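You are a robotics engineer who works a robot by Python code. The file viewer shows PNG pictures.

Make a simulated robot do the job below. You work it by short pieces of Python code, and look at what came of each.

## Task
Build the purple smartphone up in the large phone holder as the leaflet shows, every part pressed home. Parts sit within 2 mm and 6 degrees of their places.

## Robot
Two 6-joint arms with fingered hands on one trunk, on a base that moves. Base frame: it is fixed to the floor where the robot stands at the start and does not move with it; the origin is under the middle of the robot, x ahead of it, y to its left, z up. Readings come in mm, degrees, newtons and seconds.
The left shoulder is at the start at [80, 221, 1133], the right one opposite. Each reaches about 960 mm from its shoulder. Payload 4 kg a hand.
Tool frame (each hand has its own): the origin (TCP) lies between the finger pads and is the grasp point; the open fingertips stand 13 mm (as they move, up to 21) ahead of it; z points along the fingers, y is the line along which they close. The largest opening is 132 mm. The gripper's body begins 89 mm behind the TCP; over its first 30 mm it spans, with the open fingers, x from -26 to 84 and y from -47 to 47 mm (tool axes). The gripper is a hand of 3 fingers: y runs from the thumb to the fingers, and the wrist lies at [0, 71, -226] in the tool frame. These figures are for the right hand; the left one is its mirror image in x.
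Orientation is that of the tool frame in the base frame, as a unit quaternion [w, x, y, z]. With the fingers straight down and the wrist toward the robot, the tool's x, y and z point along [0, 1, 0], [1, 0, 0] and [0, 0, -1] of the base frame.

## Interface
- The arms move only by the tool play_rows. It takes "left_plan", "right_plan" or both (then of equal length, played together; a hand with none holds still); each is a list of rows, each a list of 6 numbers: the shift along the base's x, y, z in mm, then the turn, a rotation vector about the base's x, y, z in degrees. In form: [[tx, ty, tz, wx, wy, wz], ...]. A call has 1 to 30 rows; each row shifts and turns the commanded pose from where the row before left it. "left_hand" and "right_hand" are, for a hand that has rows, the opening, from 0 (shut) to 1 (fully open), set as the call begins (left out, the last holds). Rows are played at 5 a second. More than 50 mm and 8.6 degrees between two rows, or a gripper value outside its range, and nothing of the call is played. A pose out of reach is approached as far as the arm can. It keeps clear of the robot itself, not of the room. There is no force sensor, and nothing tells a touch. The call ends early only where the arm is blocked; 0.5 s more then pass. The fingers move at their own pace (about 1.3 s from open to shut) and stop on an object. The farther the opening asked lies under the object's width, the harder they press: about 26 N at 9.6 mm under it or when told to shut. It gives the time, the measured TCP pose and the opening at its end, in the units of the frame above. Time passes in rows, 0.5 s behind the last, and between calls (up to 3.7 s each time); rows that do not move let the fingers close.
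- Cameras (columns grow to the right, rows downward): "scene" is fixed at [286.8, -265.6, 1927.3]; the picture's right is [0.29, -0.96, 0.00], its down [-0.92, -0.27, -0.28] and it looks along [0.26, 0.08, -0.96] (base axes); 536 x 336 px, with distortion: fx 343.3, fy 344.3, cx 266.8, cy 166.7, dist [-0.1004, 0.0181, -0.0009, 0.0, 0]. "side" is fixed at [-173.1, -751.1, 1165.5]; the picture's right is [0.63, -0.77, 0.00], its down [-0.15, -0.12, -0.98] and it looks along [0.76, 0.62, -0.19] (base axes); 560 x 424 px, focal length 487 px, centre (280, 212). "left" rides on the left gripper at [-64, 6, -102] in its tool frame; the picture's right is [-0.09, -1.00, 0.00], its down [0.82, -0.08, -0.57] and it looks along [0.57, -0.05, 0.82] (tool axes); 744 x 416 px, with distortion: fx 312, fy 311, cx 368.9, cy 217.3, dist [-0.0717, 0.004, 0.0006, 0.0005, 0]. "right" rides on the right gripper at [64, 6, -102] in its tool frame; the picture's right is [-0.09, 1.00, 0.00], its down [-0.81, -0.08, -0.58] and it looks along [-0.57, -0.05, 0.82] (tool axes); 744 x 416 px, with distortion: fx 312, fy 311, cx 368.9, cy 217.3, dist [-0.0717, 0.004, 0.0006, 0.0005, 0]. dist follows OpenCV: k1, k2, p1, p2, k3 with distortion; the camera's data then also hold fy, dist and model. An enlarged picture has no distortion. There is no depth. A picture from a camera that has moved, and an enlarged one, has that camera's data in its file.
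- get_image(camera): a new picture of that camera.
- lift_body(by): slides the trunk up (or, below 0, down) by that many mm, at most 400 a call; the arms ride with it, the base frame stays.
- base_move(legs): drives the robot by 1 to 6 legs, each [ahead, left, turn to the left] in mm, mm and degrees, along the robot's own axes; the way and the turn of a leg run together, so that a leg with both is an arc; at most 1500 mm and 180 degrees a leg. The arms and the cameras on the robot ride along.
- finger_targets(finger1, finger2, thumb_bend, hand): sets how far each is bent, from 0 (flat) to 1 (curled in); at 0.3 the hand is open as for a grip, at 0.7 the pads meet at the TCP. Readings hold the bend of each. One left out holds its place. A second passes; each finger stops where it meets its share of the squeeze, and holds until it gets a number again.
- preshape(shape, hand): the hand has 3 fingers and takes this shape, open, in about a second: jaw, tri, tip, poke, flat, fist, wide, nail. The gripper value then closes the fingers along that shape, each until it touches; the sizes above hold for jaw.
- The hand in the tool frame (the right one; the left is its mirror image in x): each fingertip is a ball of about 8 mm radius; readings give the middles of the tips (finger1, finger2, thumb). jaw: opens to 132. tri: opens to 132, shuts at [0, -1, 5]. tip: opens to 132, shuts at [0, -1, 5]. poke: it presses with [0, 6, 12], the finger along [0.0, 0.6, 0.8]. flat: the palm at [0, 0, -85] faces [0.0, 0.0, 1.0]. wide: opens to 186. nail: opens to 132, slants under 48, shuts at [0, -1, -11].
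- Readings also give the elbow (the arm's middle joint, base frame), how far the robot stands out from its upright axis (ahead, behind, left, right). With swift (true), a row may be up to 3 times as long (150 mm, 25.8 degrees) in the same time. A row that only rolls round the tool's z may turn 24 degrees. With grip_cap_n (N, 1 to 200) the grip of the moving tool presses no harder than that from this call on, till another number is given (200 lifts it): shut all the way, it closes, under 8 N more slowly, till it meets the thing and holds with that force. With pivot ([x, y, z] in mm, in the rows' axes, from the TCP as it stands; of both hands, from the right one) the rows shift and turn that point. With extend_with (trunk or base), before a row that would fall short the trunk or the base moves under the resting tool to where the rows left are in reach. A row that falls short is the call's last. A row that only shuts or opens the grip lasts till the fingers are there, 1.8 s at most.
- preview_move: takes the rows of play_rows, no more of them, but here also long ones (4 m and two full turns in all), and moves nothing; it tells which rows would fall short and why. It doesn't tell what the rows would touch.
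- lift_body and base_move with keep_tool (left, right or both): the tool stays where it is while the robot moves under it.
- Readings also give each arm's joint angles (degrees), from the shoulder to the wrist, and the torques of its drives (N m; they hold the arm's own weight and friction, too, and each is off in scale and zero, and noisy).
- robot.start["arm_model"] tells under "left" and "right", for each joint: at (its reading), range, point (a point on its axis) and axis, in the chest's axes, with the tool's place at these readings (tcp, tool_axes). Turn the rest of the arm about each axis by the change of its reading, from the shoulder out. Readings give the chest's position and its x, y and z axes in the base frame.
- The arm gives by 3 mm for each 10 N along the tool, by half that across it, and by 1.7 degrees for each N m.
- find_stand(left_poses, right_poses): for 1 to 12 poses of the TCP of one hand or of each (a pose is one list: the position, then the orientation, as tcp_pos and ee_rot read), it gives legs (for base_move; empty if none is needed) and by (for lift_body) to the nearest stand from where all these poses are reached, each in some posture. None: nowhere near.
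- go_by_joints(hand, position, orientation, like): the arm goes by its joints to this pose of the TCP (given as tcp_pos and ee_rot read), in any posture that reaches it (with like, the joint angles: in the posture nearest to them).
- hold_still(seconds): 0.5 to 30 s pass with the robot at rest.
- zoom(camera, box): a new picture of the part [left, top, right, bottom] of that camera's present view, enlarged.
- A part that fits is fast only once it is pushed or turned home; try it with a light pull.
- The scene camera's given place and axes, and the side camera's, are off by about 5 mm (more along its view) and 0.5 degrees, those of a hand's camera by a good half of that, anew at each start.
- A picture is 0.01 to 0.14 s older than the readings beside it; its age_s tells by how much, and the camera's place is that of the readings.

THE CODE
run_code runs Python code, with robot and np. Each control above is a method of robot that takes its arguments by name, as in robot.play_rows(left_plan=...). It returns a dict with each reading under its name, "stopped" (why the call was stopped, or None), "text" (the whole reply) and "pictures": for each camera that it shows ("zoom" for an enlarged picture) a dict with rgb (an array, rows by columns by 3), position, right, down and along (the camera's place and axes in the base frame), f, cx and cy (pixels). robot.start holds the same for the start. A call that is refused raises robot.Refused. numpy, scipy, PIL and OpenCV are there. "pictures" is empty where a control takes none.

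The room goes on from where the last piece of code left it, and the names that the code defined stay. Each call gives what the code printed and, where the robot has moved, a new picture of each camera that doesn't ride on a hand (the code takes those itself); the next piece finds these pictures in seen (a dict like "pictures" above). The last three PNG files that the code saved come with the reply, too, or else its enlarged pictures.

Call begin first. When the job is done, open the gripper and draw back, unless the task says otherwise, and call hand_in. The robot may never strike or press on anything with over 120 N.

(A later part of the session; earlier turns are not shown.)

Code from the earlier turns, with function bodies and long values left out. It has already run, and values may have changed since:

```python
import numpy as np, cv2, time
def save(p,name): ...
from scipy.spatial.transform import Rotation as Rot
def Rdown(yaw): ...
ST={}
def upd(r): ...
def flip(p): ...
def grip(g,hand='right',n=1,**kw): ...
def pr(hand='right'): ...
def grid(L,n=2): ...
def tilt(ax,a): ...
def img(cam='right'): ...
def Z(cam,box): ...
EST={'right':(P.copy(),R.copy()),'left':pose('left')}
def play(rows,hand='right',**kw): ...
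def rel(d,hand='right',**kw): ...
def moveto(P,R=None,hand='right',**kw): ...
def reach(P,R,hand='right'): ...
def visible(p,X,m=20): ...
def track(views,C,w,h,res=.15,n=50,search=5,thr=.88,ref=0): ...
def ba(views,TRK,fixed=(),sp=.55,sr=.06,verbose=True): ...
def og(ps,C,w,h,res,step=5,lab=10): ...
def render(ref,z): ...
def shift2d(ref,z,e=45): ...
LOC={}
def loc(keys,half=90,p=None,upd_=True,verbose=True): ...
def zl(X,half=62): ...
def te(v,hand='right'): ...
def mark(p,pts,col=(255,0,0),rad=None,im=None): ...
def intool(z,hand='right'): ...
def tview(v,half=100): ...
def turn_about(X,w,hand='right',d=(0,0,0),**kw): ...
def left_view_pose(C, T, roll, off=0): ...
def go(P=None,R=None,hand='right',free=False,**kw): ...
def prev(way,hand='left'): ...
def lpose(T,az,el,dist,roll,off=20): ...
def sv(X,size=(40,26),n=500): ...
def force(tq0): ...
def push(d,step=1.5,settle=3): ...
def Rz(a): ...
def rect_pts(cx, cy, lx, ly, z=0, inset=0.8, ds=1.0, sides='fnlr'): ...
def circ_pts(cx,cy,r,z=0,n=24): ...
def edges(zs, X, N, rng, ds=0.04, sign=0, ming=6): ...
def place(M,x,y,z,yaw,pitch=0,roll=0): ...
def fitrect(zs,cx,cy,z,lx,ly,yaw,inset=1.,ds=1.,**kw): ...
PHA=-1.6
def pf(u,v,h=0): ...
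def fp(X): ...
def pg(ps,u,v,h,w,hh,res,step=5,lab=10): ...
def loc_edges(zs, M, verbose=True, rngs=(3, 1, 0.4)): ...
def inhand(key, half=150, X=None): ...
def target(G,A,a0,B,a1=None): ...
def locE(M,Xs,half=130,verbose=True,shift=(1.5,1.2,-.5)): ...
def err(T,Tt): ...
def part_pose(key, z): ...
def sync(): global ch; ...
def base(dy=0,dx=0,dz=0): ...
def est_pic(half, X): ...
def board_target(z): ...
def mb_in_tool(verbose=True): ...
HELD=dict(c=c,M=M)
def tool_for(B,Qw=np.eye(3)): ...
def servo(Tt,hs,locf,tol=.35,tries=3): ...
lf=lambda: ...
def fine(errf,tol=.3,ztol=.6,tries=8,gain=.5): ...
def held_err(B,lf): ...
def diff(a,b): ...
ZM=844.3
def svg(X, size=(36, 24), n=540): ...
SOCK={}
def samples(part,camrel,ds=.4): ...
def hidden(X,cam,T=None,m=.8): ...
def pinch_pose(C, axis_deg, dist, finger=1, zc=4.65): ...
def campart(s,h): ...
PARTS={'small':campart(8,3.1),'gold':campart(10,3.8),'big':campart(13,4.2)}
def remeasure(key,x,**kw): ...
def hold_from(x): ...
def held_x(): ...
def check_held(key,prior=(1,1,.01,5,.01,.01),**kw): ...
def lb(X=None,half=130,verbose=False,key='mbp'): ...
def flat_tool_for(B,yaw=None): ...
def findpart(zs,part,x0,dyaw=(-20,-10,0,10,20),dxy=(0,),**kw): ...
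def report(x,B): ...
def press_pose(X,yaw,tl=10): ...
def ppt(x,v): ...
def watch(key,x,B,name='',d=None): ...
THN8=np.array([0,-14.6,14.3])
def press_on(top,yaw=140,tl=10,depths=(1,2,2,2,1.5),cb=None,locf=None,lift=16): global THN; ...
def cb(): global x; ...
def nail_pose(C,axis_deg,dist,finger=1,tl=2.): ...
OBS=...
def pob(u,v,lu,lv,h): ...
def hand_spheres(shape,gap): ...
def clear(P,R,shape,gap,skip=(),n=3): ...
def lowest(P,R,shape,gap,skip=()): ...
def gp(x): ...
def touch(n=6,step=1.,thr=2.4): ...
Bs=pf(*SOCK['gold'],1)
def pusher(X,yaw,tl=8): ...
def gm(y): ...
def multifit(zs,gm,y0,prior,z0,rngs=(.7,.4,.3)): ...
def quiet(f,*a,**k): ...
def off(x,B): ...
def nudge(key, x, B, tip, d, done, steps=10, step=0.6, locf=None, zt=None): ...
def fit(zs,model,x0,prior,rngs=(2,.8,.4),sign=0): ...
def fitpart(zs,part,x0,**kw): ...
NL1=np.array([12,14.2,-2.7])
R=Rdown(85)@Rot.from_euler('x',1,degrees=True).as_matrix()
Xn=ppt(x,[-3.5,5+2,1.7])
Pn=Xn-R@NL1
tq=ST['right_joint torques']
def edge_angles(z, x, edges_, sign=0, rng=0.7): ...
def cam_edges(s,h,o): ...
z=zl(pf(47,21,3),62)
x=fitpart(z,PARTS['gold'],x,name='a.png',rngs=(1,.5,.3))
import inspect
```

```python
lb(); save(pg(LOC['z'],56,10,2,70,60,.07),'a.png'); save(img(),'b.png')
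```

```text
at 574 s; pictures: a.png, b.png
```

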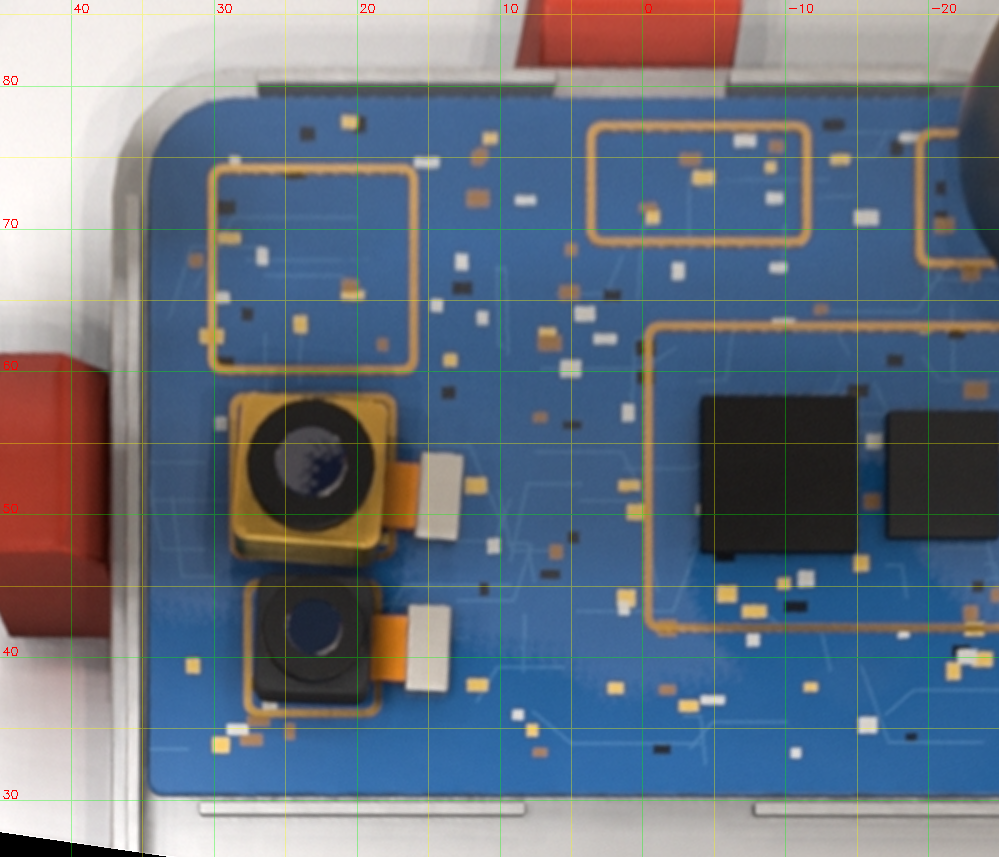

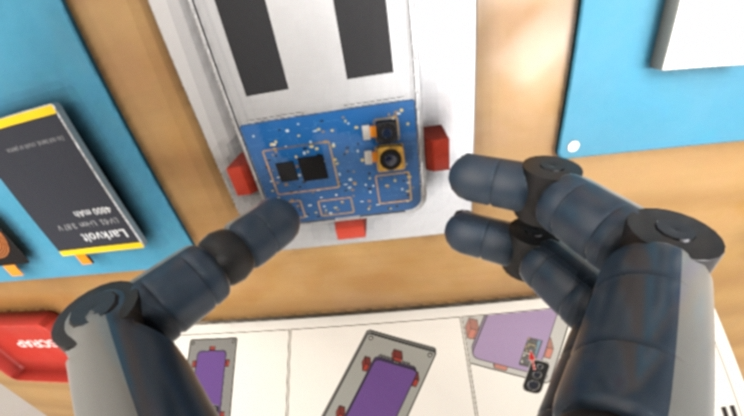

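```python
rel([0,0,14],step=7)
upd(robot.preshape(shape='jaw',hand='right'))
x=watch('gold',x,Bs,name='')
top=np.r_[x[:2],Bs[2]+5.3]
THN=THN8
Pp,Rp=press_pose(top,140,10)
print(reach(Pp+[0,0,8],Rp)[0],clear(Pp,Rp,'jaw',10.6,skip=('gold',)))
go(Pp+[0,0,14],Rp,step=8,right_hand=.08)
lb(); save(img(),'b.png'); save(sv(top,(60,40)),'a.png')
```

```text
fit [ 725.22 -113.58  867.2    -4.47    0.     -0.  ] (52, 89, 0.063)
off u,v [-1.37  0.29] yaw -2.9
36.18558220162245 [(4.5, 'small', 'th'), (5.2, 'board', 'thn'), (6.2, 'floor', 'thn')]
at 580 s; pictures: scene, side, b.png, a.png
```

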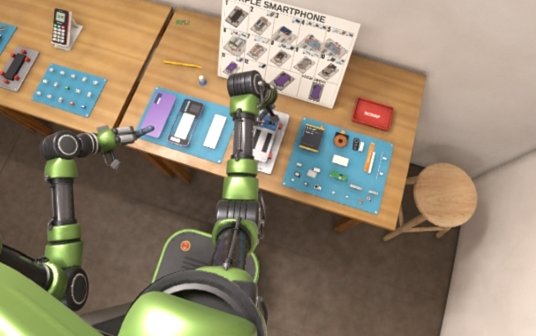

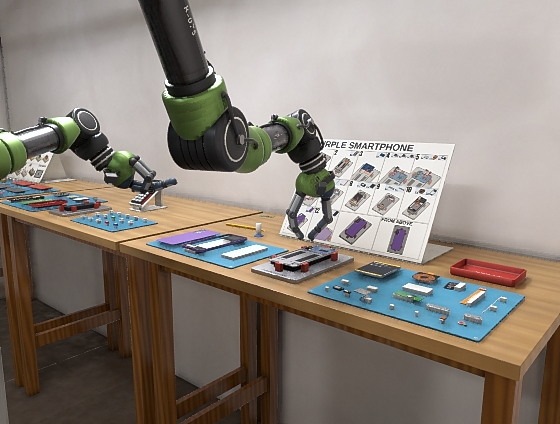

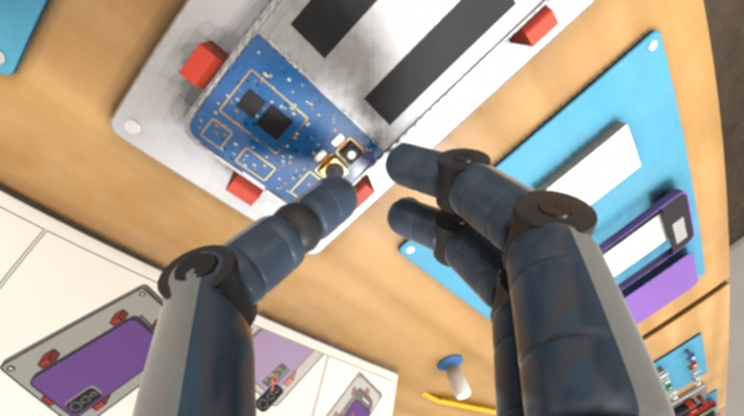

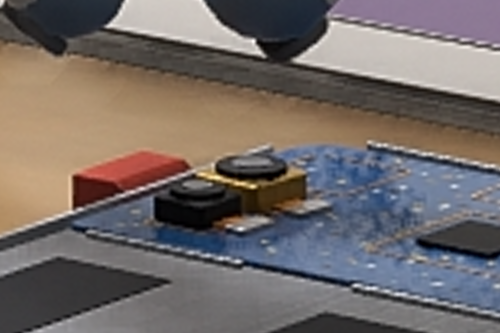

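```python
A=[]
def cb():
    A.append(sv(top,(36,24),360))
press_on(top,cb=cb)
save(np.vstack([np.hstack(A[:3]),np.hstack(A[3:5]+A[4:5])]),'a.png')
x=watch('gold',x,Bs,name='b.png',d=(Bs-x[:3])*.5)
```

```text
depth 1 F 3.8 | depth 3 F 7.3 | depth 5 F 10.5 | depth 7 F 13.3 | depth 8.5 F 15.5 | fit [ 726.47 -113.83  867.2    -5.4    -0.     -0.  ] (58, 73, 0.031)
off u,v [-0.12  0.08] yaw -3.8
at 593 s; pictures: scene, side, a.png, b.png
```

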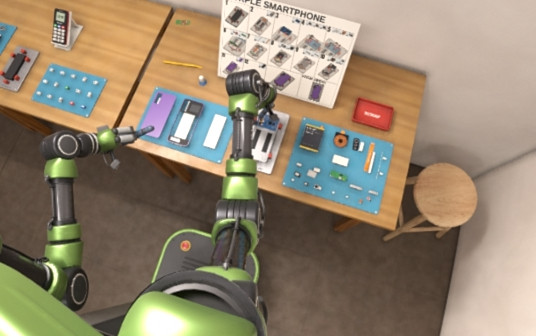

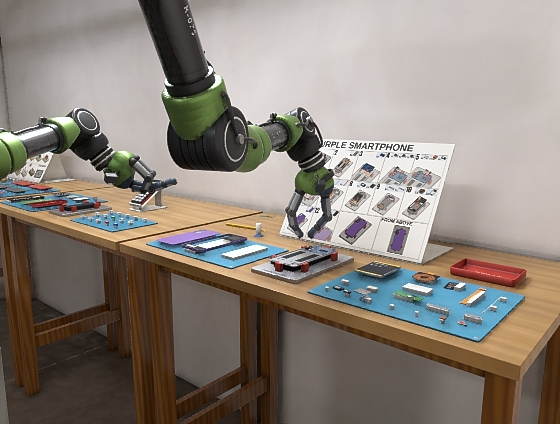

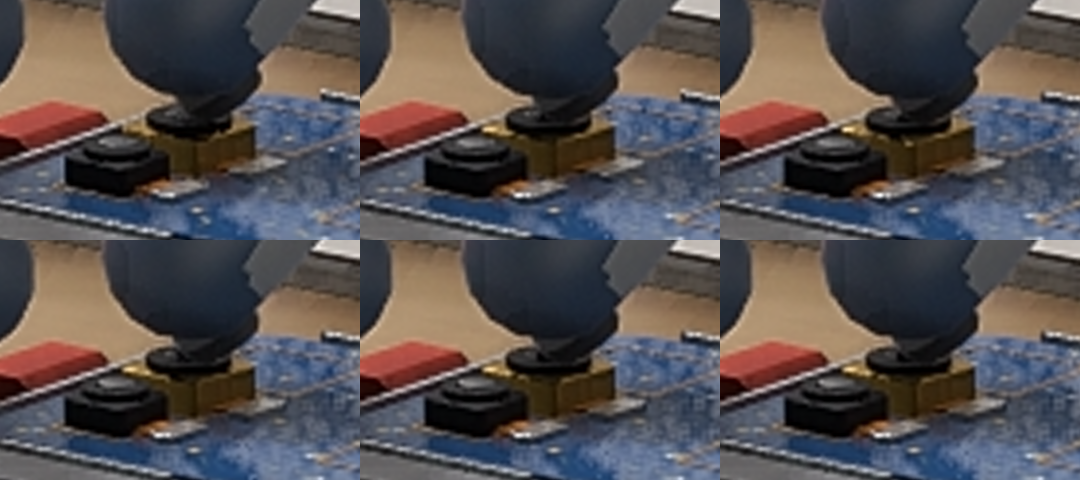

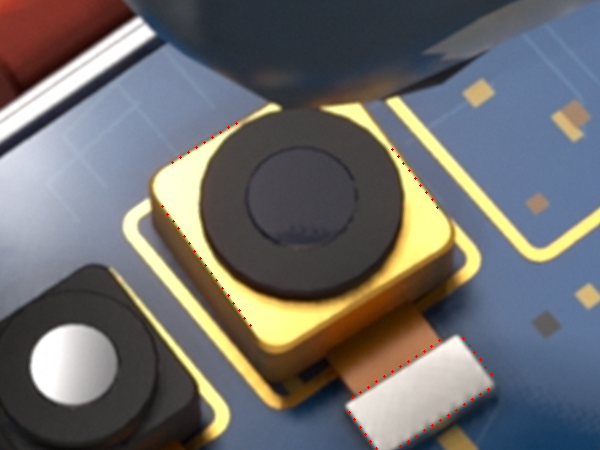

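```python
OBS['gold']=(x[0],x[1],9.7,9.7,x[3],872.5)
XG=x.copy()
rel([0,0,20],step=10)
go([700,-200,920],Rdown(110),right_hand=.4)
go([575,-350,905],Rdown(90))
z=est_pic(130,[575,-345,848]);save(og([z],[575,-345,846],110,80,.11),'a.png')
z2=zl([563,-348,850],62);save(z2,'b.png');save(sv([562,-350,850],(44,28),700),'c.png');pr()
```

```text
off by [-2.8 -0.4 -1. ] [-0.07 -0.25  0.39] [-10.0, 16.7, 0.0, 84.1, -39.3, -91.6, -104.5]
[575.4, -349.3, 905.8] 52.5 jaw [0.54, 0.54, 0.54] [[12.0, 33.4, 4.8], [-12.2, 33.8, 4.5], [0.3, -34.6, 3.5]]
at 598 s; pictures: scene, side, a.png, b.png, c.png
```

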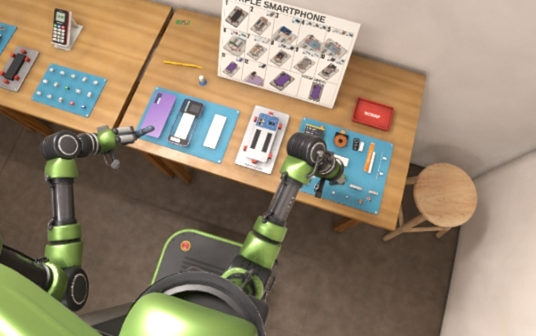

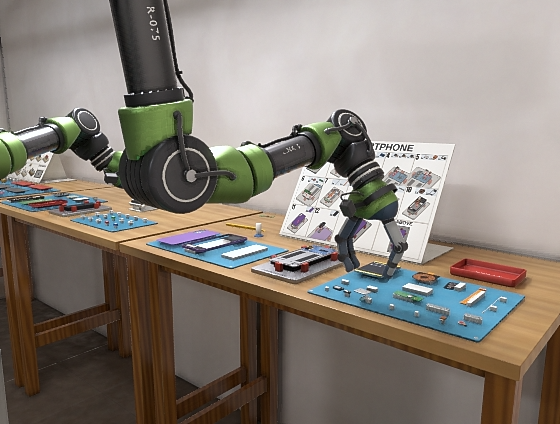

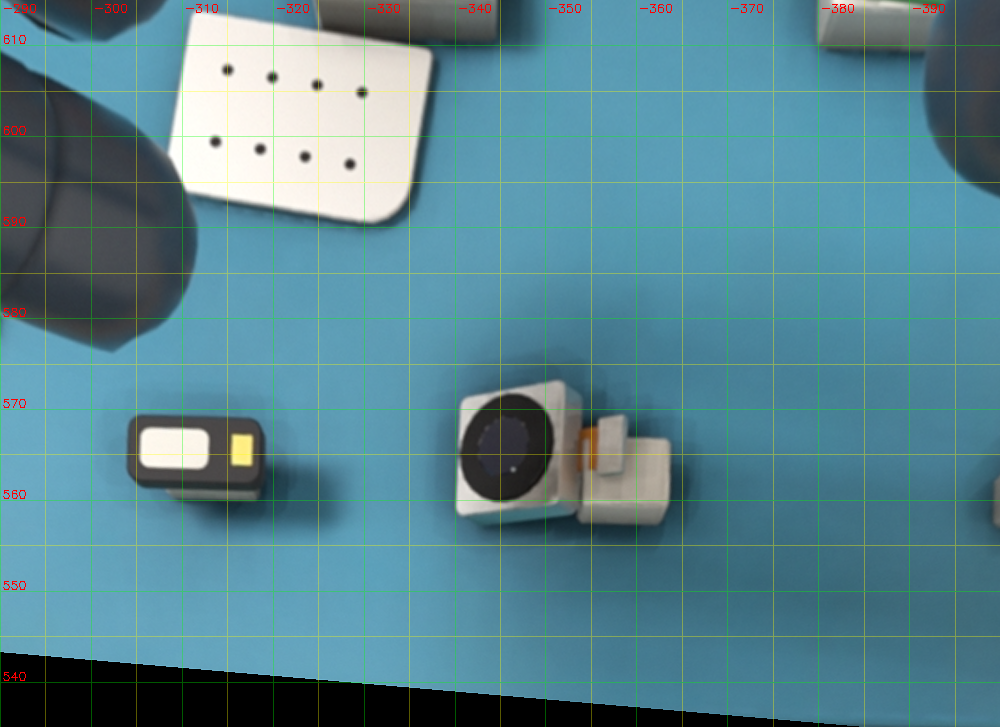

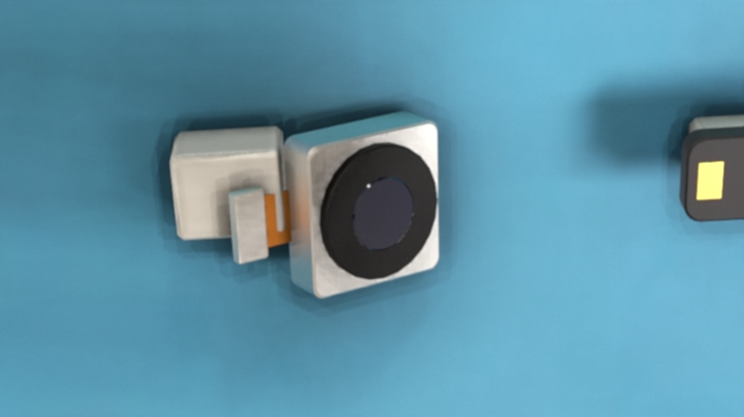

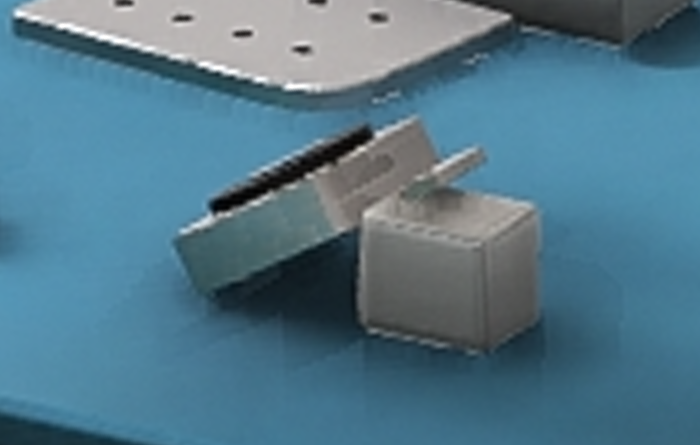

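```python
TB=np.array([0,-34.6,3.5])
R=Rdown(90)@tilt('x',-12)
P0=np.array([545,-346.3,858.0])-R@TB
for dx in (0,6,12,17): print(clear(P0+[dx,0,0],R,'jaw',52.5,skip=('big',)),reach(P0+[dx,0,0],R)[0])
go(P0+[0,0,20],R,step=12)
z=est_pic(100,[560,-348,848]);save(og([z],[560,-348,852.3],50,40,.06),'a.png')
save(sv([555,-348,855],(60,44),700),'b.png')
```

```text
[(5.9, 'p_big', 'th'), (9.7, 'p_mot', 'f2n'), (20.3, 'ear', 'th')] 22.762840211363894
[(1.9, 'p_big', 'th'), (9.7, 'p_mot', 'f2n'), (18.2, 'ear', 'th')] 22.726944538795436
[(0.4, 'p_big', 'th'), (9.8, 'p_mot', 'f2n'), (16.1, 'spk', 'f2n')] 22.707247656791523
[(0.4, 'p_big', 'th'), (11.6, 'p_mot', 'f2n'), (14.3, 'spk', 'f2n')] 22.703155316436636
at 600 s; pictures: scene, side, a.png, b.png
```

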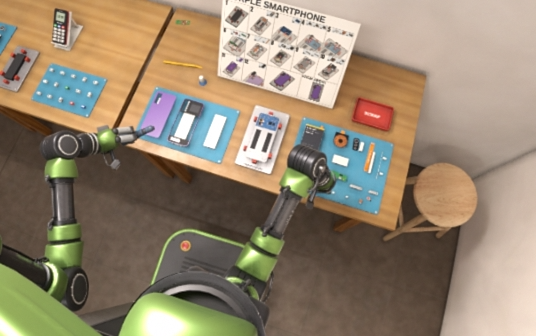

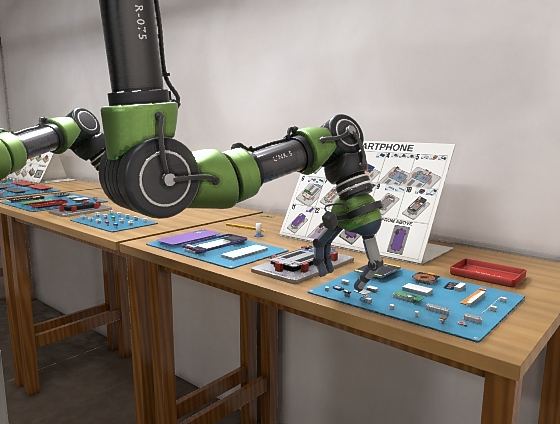

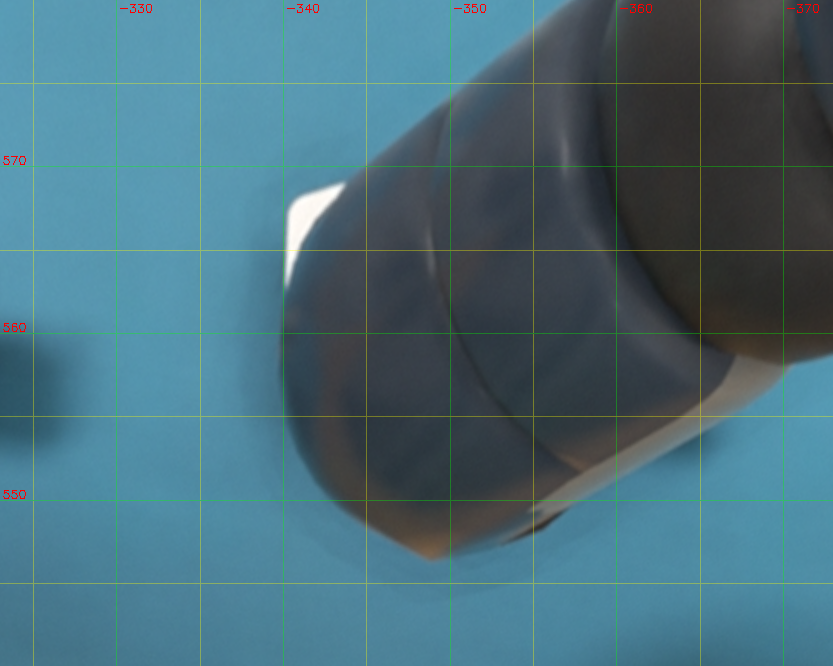

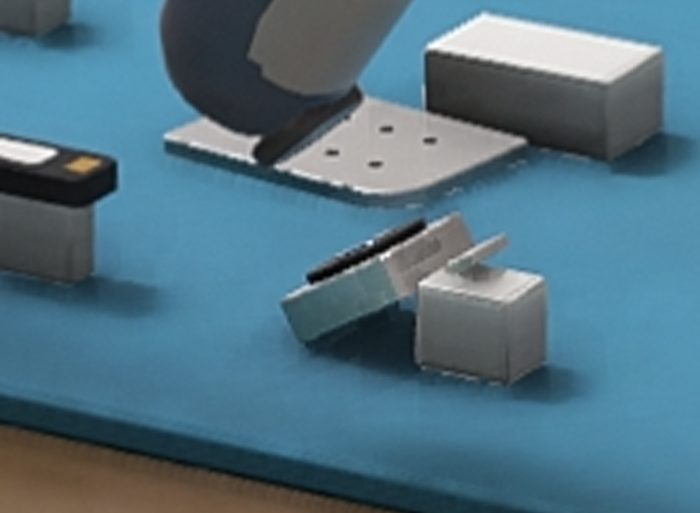

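```python
go(P0+[0,.7,0],R,step=5)
A=[sv([560,-348,851],(48,32),400)]
for d in (6,3,3):
    push([d,0,0],step=1);A.append(sv([560,-348,851],(48,32),400))
save(np.vstack([np.hstack(A[:2]),np.hstack(A[2:])]),'a.png');pr()
```

```text
[553.5, -312.8, 868.0] 52.7 jaw [0.54, 0.54, 0.54] [[12.0, 33.4, 4.8], [-12.2, 33.8, 4.5], [0.3, -34.6, 3.5]]
at 606 s; pictures: scene, side, a.png
```

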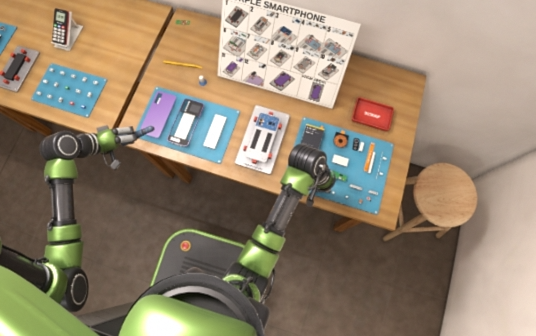

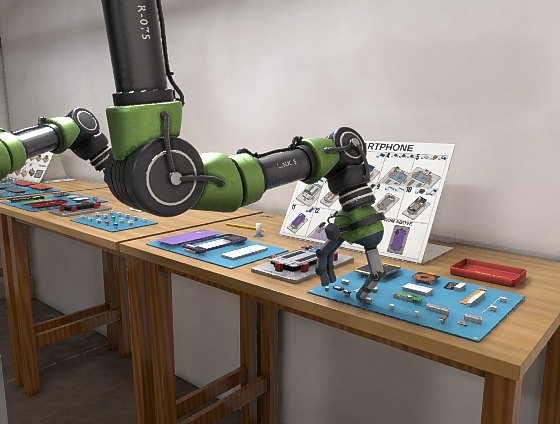

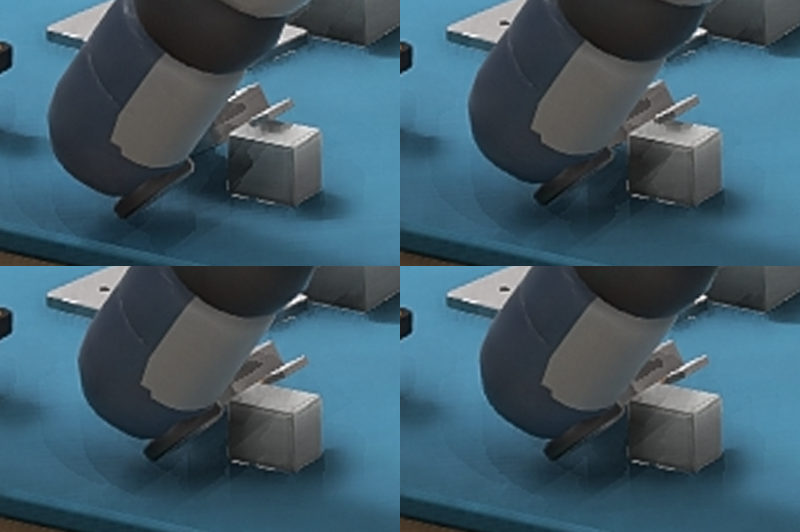

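```python
push([-4.5,0,0]);push([0,2.8,0]);pr()
A=[sv([562,-348,851],(48,32),400)]
for d in (4,3,3):
    push([d,0,0],step=1);A.append(sv([562,-348,851],(48,32),400));pr()
save(np.vstack([np.hstack(A[:2]),np.hstack(A[2:])]),'a.png');print(EST['right'][0])
```

```text
[552.7, -311.0, 868.1] 52.0 jaw [0.54, 0.54, 0.54] [[12.0, 33.4, 4.8], [-12.2, 33.8, 4.5], [0.4, -34.9, 4.0]]
[556.7, -310.5, 869.1] 52.0 jaw [0.54, 0.54, 0.54] [[12.0, 33.4, 4.8], [-12.2, 33.8, 4.5], [0.4, -34.9, 4.0]]
[558.9, -310.3, 868.3] 52.0 jaw [0.54, 0.54, 0.54] [[12.0, 33.4, 4.8], [-12.2, 33.8, 4.5], [0.4, -34.9, 4.0]]
[561.8, -310.4, 868.1] 52.0 jaw [0.54, 0.54, 0.54] [[12.0, 33.4, 4.8], [-12.2, 33.8, 4.5], [0.4, -34.9, 4.0]]
[ 562.5  -309.68  868.62]
at 612 s; pictures: scene, side, a.png
```

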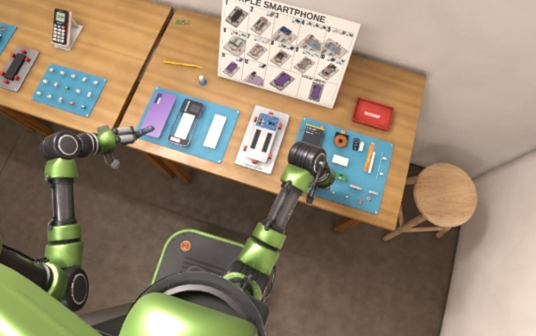

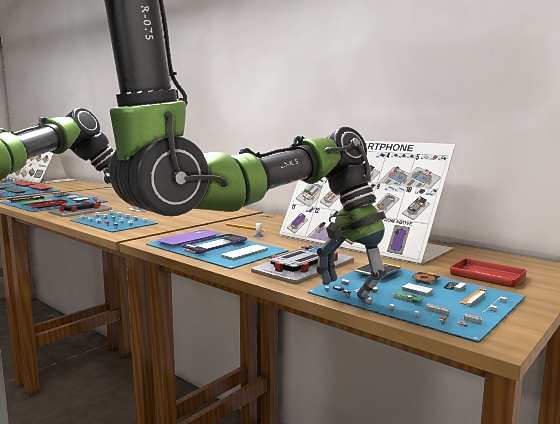

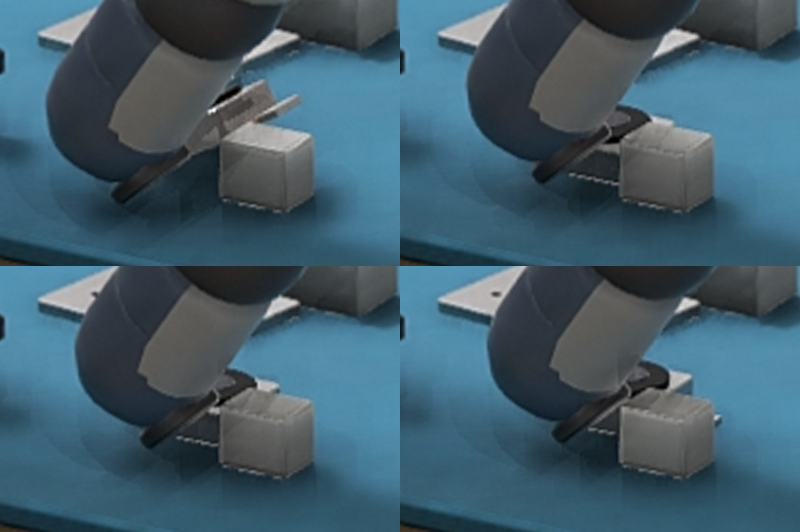

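```python
push([-2,0,0]);rel([0,0,16],step=6)
go([578,-348,885],Rdown(90))
z=est_pic(110,[575,-348,846]);save(og([z],[578,-348,848.5],80,60,.09),'a.png')
```

```text
at 616 s; pictures: scene, side, a.png
```

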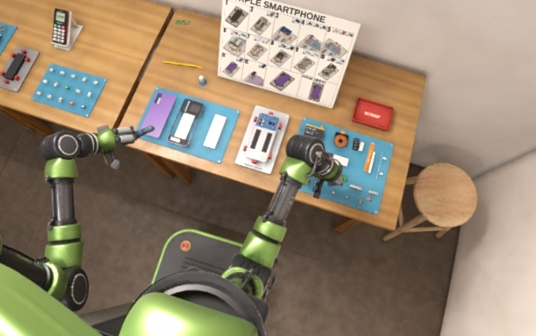

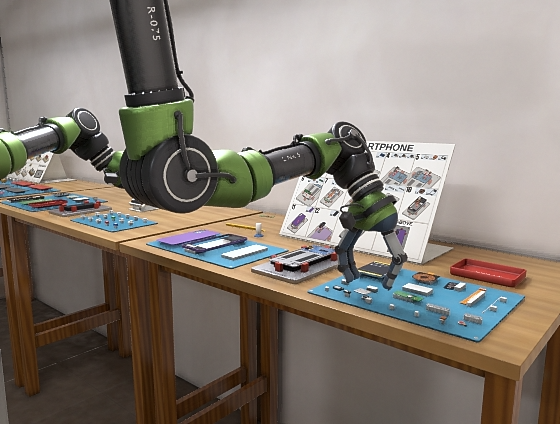

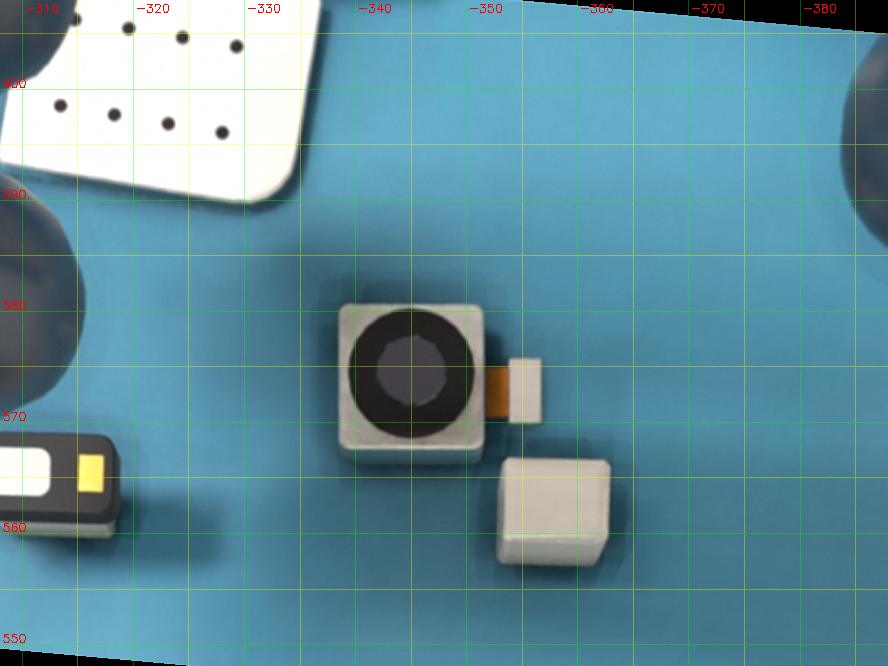

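```python
print(HELD['c'],Rot.from_matrix(HELD['M']@np.diag([1,-1,-1])).as_rotvec(degrees=True),HELD['M'])
PARTS['big']={'h':4.2,'boxes':[(0,0,13,13,0,4.2,1.5,'fnlr'),(0,-10.5,6,3.0,1,1,.5,'fnr')]}
z=zl([574,-347,847],62)
x=fitpart(z,PARTS['big'],[573.5,-345,ZM,0],name='a.png',mask=False,size=32)
print(edge_angles(z,x,cam_edges(13,4.2,10.5))+PHA)
import linecache
ks=[k for k in linecache.cache if not k.startswith('/')];print(len(ks),ks[-5:])
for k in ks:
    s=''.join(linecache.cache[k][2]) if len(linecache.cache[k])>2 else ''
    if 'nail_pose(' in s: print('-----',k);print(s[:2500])
```

```text
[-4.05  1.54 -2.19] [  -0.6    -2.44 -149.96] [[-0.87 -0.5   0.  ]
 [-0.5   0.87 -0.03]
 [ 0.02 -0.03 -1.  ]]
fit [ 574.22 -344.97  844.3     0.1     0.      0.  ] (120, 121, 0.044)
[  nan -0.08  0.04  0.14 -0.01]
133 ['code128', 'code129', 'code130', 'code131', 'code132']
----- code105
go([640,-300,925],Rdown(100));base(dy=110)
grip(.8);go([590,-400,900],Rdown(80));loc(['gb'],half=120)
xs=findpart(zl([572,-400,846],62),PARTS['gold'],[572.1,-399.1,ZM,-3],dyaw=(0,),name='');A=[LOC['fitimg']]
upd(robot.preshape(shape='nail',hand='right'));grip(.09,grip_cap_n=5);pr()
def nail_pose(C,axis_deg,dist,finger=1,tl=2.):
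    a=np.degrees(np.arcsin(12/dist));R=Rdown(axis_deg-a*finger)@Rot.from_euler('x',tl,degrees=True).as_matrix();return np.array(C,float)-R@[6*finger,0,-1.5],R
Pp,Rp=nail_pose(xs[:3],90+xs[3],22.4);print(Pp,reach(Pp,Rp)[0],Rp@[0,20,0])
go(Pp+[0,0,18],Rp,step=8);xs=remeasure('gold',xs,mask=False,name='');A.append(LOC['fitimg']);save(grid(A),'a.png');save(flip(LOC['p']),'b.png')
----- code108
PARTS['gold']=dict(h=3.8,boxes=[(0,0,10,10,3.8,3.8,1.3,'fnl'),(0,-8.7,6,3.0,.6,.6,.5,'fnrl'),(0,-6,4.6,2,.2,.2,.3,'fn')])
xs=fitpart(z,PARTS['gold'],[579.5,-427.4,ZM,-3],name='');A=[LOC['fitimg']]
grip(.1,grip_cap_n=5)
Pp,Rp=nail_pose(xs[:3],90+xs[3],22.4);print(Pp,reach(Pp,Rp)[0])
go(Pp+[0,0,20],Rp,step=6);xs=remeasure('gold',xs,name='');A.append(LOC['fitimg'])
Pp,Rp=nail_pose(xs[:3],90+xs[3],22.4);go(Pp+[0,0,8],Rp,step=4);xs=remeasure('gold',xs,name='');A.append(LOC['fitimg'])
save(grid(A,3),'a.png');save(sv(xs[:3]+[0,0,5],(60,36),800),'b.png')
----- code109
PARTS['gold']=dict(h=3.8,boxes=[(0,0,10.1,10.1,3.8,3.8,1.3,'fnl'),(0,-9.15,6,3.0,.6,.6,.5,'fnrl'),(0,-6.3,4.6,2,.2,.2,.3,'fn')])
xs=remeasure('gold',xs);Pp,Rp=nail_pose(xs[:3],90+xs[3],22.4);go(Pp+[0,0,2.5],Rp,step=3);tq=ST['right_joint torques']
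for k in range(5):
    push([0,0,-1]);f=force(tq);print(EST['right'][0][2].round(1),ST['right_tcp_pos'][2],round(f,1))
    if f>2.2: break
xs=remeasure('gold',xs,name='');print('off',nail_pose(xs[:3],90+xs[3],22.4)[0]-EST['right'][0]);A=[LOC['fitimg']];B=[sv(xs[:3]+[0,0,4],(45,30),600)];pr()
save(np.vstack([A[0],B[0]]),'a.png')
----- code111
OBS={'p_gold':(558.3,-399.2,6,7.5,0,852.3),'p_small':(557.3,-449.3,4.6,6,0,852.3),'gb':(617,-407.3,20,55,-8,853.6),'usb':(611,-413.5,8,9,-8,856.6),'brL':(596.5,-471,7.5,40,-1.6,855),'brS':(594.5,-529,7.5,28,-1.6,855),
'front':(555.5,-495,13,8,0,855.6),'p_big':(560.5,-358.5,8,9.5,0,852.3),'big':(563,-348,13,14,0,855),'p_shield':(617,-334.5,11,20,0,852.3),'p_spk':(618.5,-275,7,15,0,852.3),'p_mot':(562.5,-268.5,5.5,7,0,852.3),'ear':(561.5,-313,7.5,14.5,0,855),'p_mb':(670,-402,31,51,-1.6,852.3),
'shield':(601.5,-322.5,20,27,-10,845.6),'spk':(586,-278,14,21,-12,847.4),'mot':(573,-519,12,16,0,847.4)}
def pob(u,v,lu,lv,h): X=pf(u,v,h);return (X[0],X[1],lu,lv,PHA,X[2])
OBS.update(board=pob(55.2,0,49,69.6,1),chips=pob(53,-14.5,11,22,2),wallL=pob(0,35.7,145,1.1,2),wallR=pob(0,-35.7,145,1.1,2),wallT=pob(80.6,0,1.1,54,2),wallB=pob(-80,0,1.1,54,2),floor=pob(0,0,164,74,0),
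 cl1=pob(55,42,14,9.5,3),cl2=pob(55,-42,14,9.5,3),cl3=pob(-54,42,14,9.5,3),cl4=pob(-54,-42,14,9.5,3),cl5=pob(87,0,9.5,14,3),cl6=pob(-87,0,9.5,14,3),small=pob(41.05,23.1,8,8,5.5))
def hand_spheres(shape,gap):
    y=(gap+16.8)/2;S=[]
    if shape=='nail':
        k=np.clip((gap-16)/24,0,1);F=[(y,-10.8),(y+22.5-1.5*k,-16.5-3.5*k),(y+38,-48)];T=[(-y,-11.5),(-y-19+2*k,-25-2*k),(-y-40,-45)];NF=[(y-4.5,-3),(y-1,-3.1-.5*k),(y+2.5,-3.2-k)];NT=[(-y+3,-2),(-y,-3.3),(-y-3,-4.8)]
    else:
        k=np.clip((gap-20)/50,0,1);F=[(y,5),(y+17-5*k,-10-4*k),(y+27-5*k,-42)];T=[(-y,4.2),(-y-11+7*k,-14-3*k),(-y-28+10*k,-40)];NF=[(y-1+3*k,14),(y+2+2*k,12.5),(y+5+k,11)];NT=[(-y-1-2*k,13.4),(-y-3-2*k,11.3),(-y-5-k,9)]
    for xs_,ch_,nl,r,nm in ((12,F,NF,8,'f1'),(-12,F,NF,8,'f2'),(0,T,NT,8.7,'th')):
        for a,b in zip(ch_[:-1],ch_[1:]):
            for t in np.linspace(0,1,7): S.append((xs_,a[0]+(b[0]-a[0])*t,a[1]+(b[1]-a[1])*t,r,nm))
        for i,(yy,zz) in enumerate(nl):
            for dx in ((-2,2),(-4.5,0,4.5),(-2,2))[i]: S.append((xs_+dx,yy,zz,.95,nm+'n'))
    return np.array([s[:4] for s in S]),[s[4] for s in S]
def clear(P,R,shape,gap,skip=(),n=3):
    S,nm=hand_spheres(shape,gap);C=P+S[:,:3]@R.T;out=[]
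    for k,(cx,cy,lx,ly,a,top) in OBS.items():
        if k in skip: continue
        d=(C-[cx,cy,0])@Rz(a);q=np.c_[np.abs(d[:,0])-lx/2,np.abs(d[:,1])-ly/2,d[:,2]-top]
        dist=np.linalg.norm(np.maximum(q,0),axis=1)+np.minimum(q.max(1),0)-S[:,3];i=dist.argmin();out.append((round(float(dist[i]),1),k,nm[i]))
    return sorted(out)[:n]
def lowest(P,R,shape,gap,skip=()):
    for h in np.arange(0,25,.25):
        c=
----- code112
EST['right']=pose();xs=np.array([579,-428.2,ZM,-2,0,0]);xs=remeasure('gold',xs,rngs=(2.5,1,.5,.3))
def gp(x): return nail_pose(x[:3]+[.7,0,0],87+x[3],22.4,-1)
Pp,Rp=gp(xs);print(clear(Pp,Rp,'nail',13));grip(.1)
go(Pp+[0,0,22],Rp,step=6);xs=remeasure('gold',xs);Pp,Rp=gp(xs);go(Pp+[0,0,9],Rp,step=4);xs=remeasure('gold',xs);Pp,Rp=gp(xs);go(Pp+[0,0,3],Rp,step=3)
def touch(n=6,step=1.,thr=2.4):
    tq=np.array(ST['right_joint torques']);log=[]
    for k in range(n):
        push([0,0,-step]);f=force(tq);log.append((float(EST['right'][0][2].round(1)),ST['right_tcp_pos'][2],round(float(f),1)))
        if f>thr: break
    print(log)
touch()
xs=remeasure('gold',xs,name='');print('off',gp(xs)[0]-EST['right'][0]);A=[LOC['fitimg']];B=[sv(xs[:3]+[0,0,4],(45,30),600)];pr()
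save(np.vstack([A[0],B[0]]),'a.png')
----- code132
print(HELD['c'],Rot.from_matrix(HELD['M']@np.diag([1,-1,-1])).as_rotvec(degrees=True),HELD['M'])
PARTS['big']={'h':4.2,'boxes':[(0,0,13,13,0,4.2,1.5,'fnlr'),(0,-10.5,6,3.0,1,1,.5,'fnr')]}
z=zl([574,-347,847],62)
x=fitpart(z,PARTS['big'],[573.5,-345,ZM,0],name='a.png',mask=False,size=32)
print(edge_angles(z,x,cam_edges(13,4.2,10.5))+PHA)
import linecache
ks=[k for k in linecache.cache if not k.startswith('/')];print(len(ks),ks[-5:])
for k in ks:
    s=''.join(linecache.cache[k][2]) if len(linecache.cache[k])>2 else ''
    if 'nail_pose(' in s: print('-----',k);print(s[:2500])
at 616 s; pictures: a.png
```

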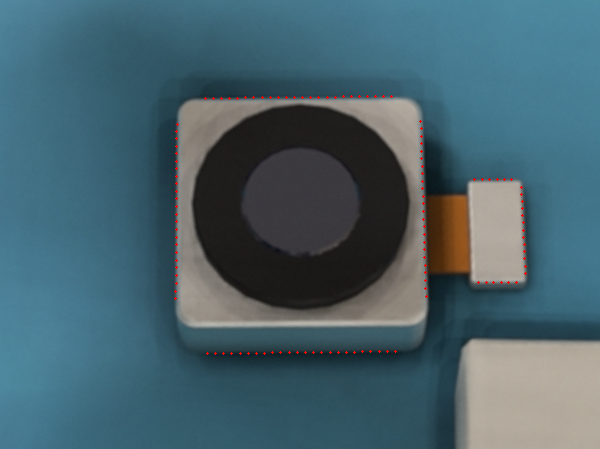

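```python
xs=x.copy();OBS['big']=(xs[0],xs[1],13,13,xs[3],ZM+4.2);OBS['p_big']=(560.2,-357.7,8,9.5,0,852.3)
upd(robot.preshape(shape='nail',hand='right'));grip(.13,grip_cap_n=5)
def gp(x): return nail_pose(x[:3]+[1.5,0,0],90+x[3],26.2,1)
Pp,Rp=gp(xs);print(Pp,clear(Pp,Rp,'nail',17,n=5),reach(Pp,Rp)[0])
go(Pp+[0,0,22],Rp,step=6);xs=remeasure('big',xs,rngs=(2,1,.5,.3),name='',size=32);A=[LOC['fitimg']]
Pp,Rp=gp(xs);go(Pp+[0,0,10],Rp,step=4);xs=remeasure('big',xs,name='',size=32);A.append(LOC['fitimg'])
save(grid(A),'a.png');save(sv(xs[:3]+[0,0,8],(60,40),800),'b.png');pr()
```

```text
[ 581.04 -347.76  842.8 ] [(-1.5, 'p_shield', 'f2'), (-1.2, 'shield', 'f2n'), (1.0, 'p_big', 'th'), (4.0, 'big', 'th'), (6.6, 'ear', 'f1')] 11.791796640020507
fit [ 574.52 -345.56  844.3    -0.37    0.      0.  ] (98, 121, 0.057)
fit [ 574.66 -346.16  844.3     0.35    0.      0.  ] (65, 121, 0.07)
[580.0, -348.6, 854.0] 17.6 nail [0.7, 0.71, 0.5] [[12.2, 17.1, -10.1], [-12.0, 15.7, -10.6], [-0.2, -17.3, -12.0]]
at 623 s; pictures: scene, side, a.png, b.png
```

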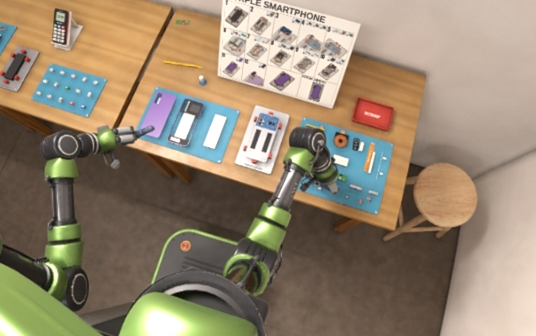

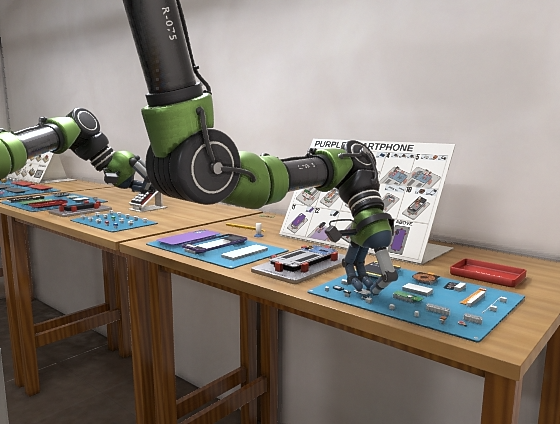

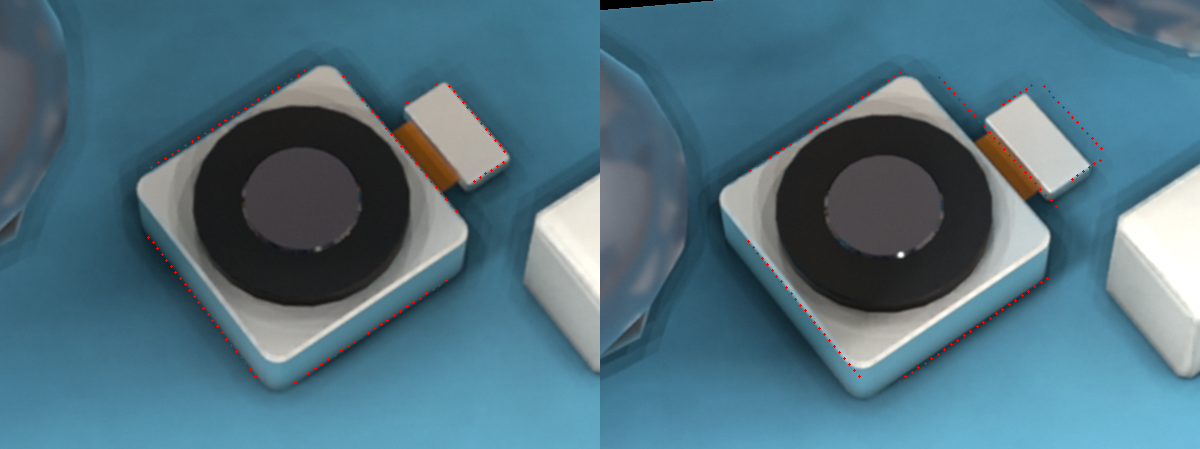

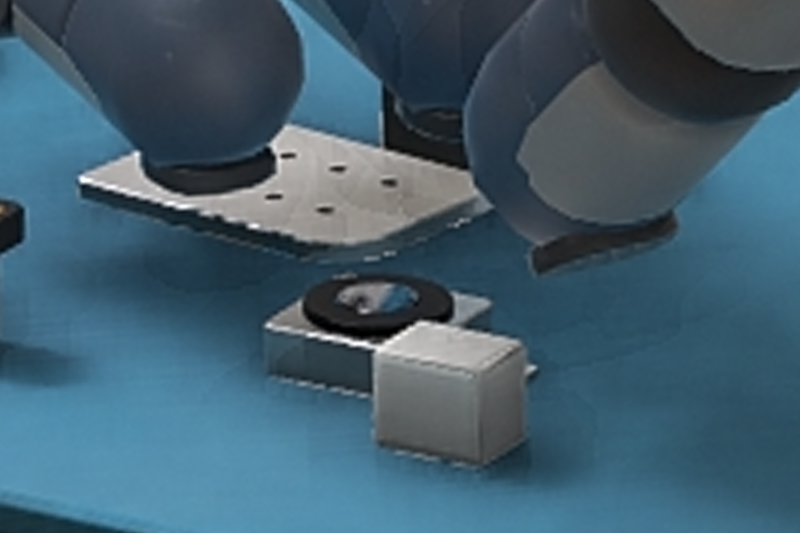

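```python
def nail_pose2(C,axis_deg,dist,finger=1,tl=2.,roll=8.):
    # as nail_pose, rolled about the pinch line so that the idle finger rises
    P,R=nail_pose(C,axis_deg,dist,finger,tl);ax=Rz(axis_deg)@[1,0,0.];Q=Rot.from_rotvec(-ax*roll*finger,degrees=True).as_matrix();C2=np.array(C,float)+[0,0,4]
    return C2+Q@(P-C2),Q@R
def refind(key,x,**kw):
    z=est_pic(62,np.r_[x[:2],x[2]+2]);return findpart(z,PARTS[key],x,dyaw=(0,),dxy=(-1.2,0,1.2),**kw)
def gp(x): return nail_pose2(x[:3]+[1.2,0,0],90+x[3],26.2,1,roll=8)
Pp,Rp=gp(xs);print(Pp,clear(Pp,Rp,'nail',17,n=5),reach(Pp,Rp)[0])
go(Pp+[0,0,10],Rp,step=4);xs=refind('big',xs,name='',size=32);A=[LOC['fitimg']]
Pp,Rp=gp(xs);go(Pp+[0,0,4],Rp,step=3);xs=refind('big',xs,name='',size=32);A.append(LOC['fitimg'])
save(grid(A),'a.png');save(sv(xs[:3]+[0,0,6],(60,40),800),'b.png');pr();print(EST['right'][0]);save(flip(LOC['p']),'c.png')
```

```text
[ 581.9  -348.92  843.59] [(0.3, 'p_big', 'th'), (2.1, 'shield', 'f2n'), (2.5, 'p_shield', 'f2'), (3.4, 'big', 'f1'), (6.6, 'ear', 'f1')] 17.256594411175087
fit [ 574.88 -345.46  844.3    -0.63    0.      0.  ] (86, 121, 0.048)
fit [ 574.76 -345.63  844.3    -0.83    0.      0.  ] (82, 121, 0.043)
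[580.7, -347.6, 846.9] 17.6 nail [0.7, 0.71, 0.5] [[12.2, 17.1, -10.1], [-12.0, 15.7, -10.6], [-0.2, -17.3, -12.0]]
[ 582.08 -348.33  847.59]
at 625 s; pictures: scene, side, a.png, b.png, c.png
```

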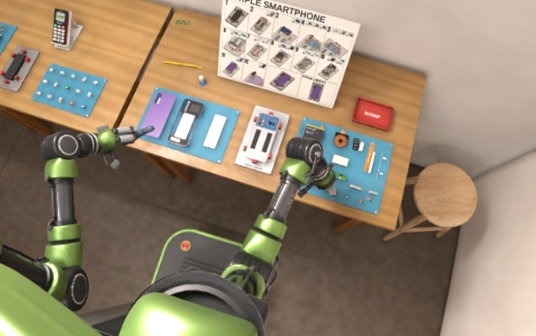

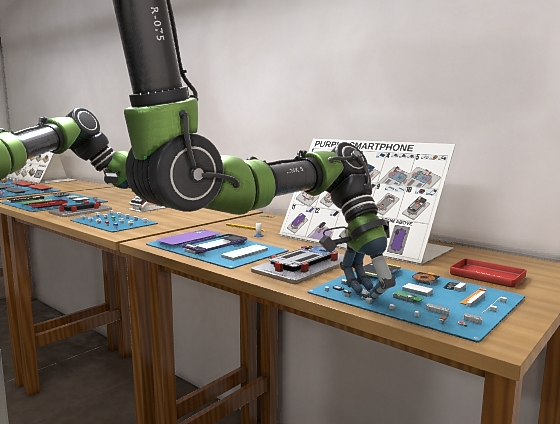

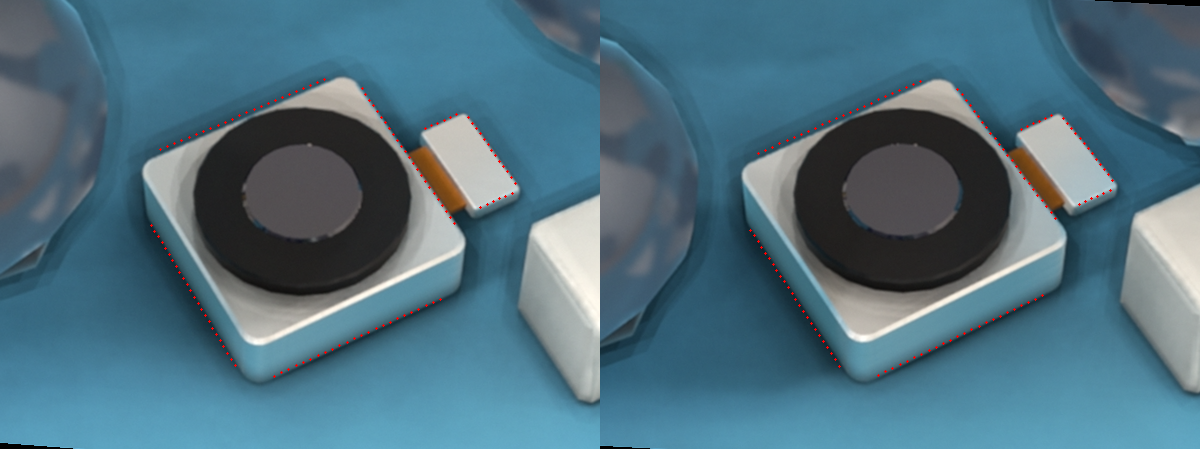

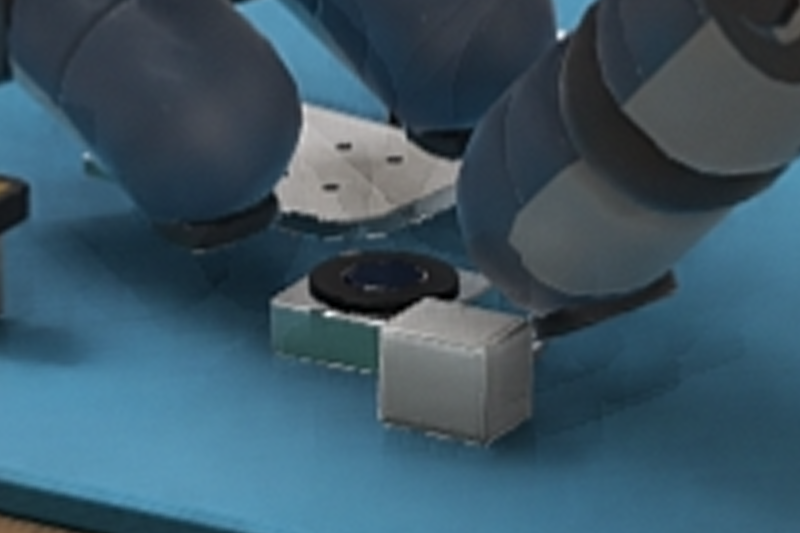

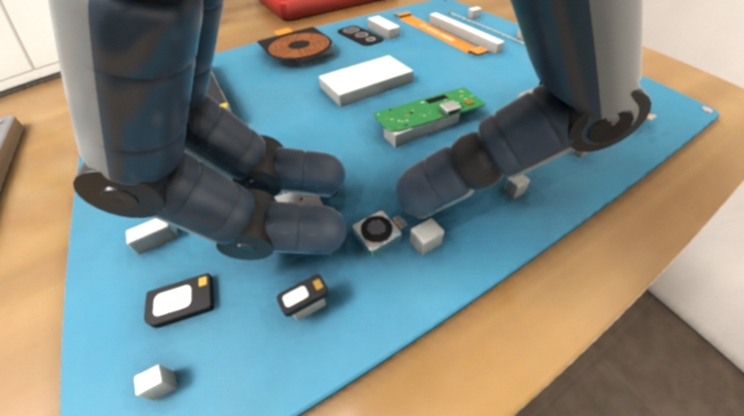

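```python
Pp,Rp=gp(xs);go(Pp+[0,0,2],Rp,step=2);touch()
push([0,0,1.6]);xs=refind('big',xs);print('off',gp(xs)[0]-EST['right'][0]);B=[sv(xs[:3]+[0,0,5],(45,30),600)];pr();save(B[0],'a.png')
```

```text
[(844.6, 845.6, 4.1)]
fit [ 574.36 -345.49  844.3    -0.88    0.      0.  ] (91, 121, 0.041)
off [-0.4   0.14 -2.6 ]
[581.7, -348.3, 846.3] 17.1 nail [0.7, 0.71, 0.5] [[12.2, 17.1, -10.1], [-12.0, 15.7, -10.6], [0.0, -17.5, -11.9]]
at 628 s; pictures: scene, side, a.png
```

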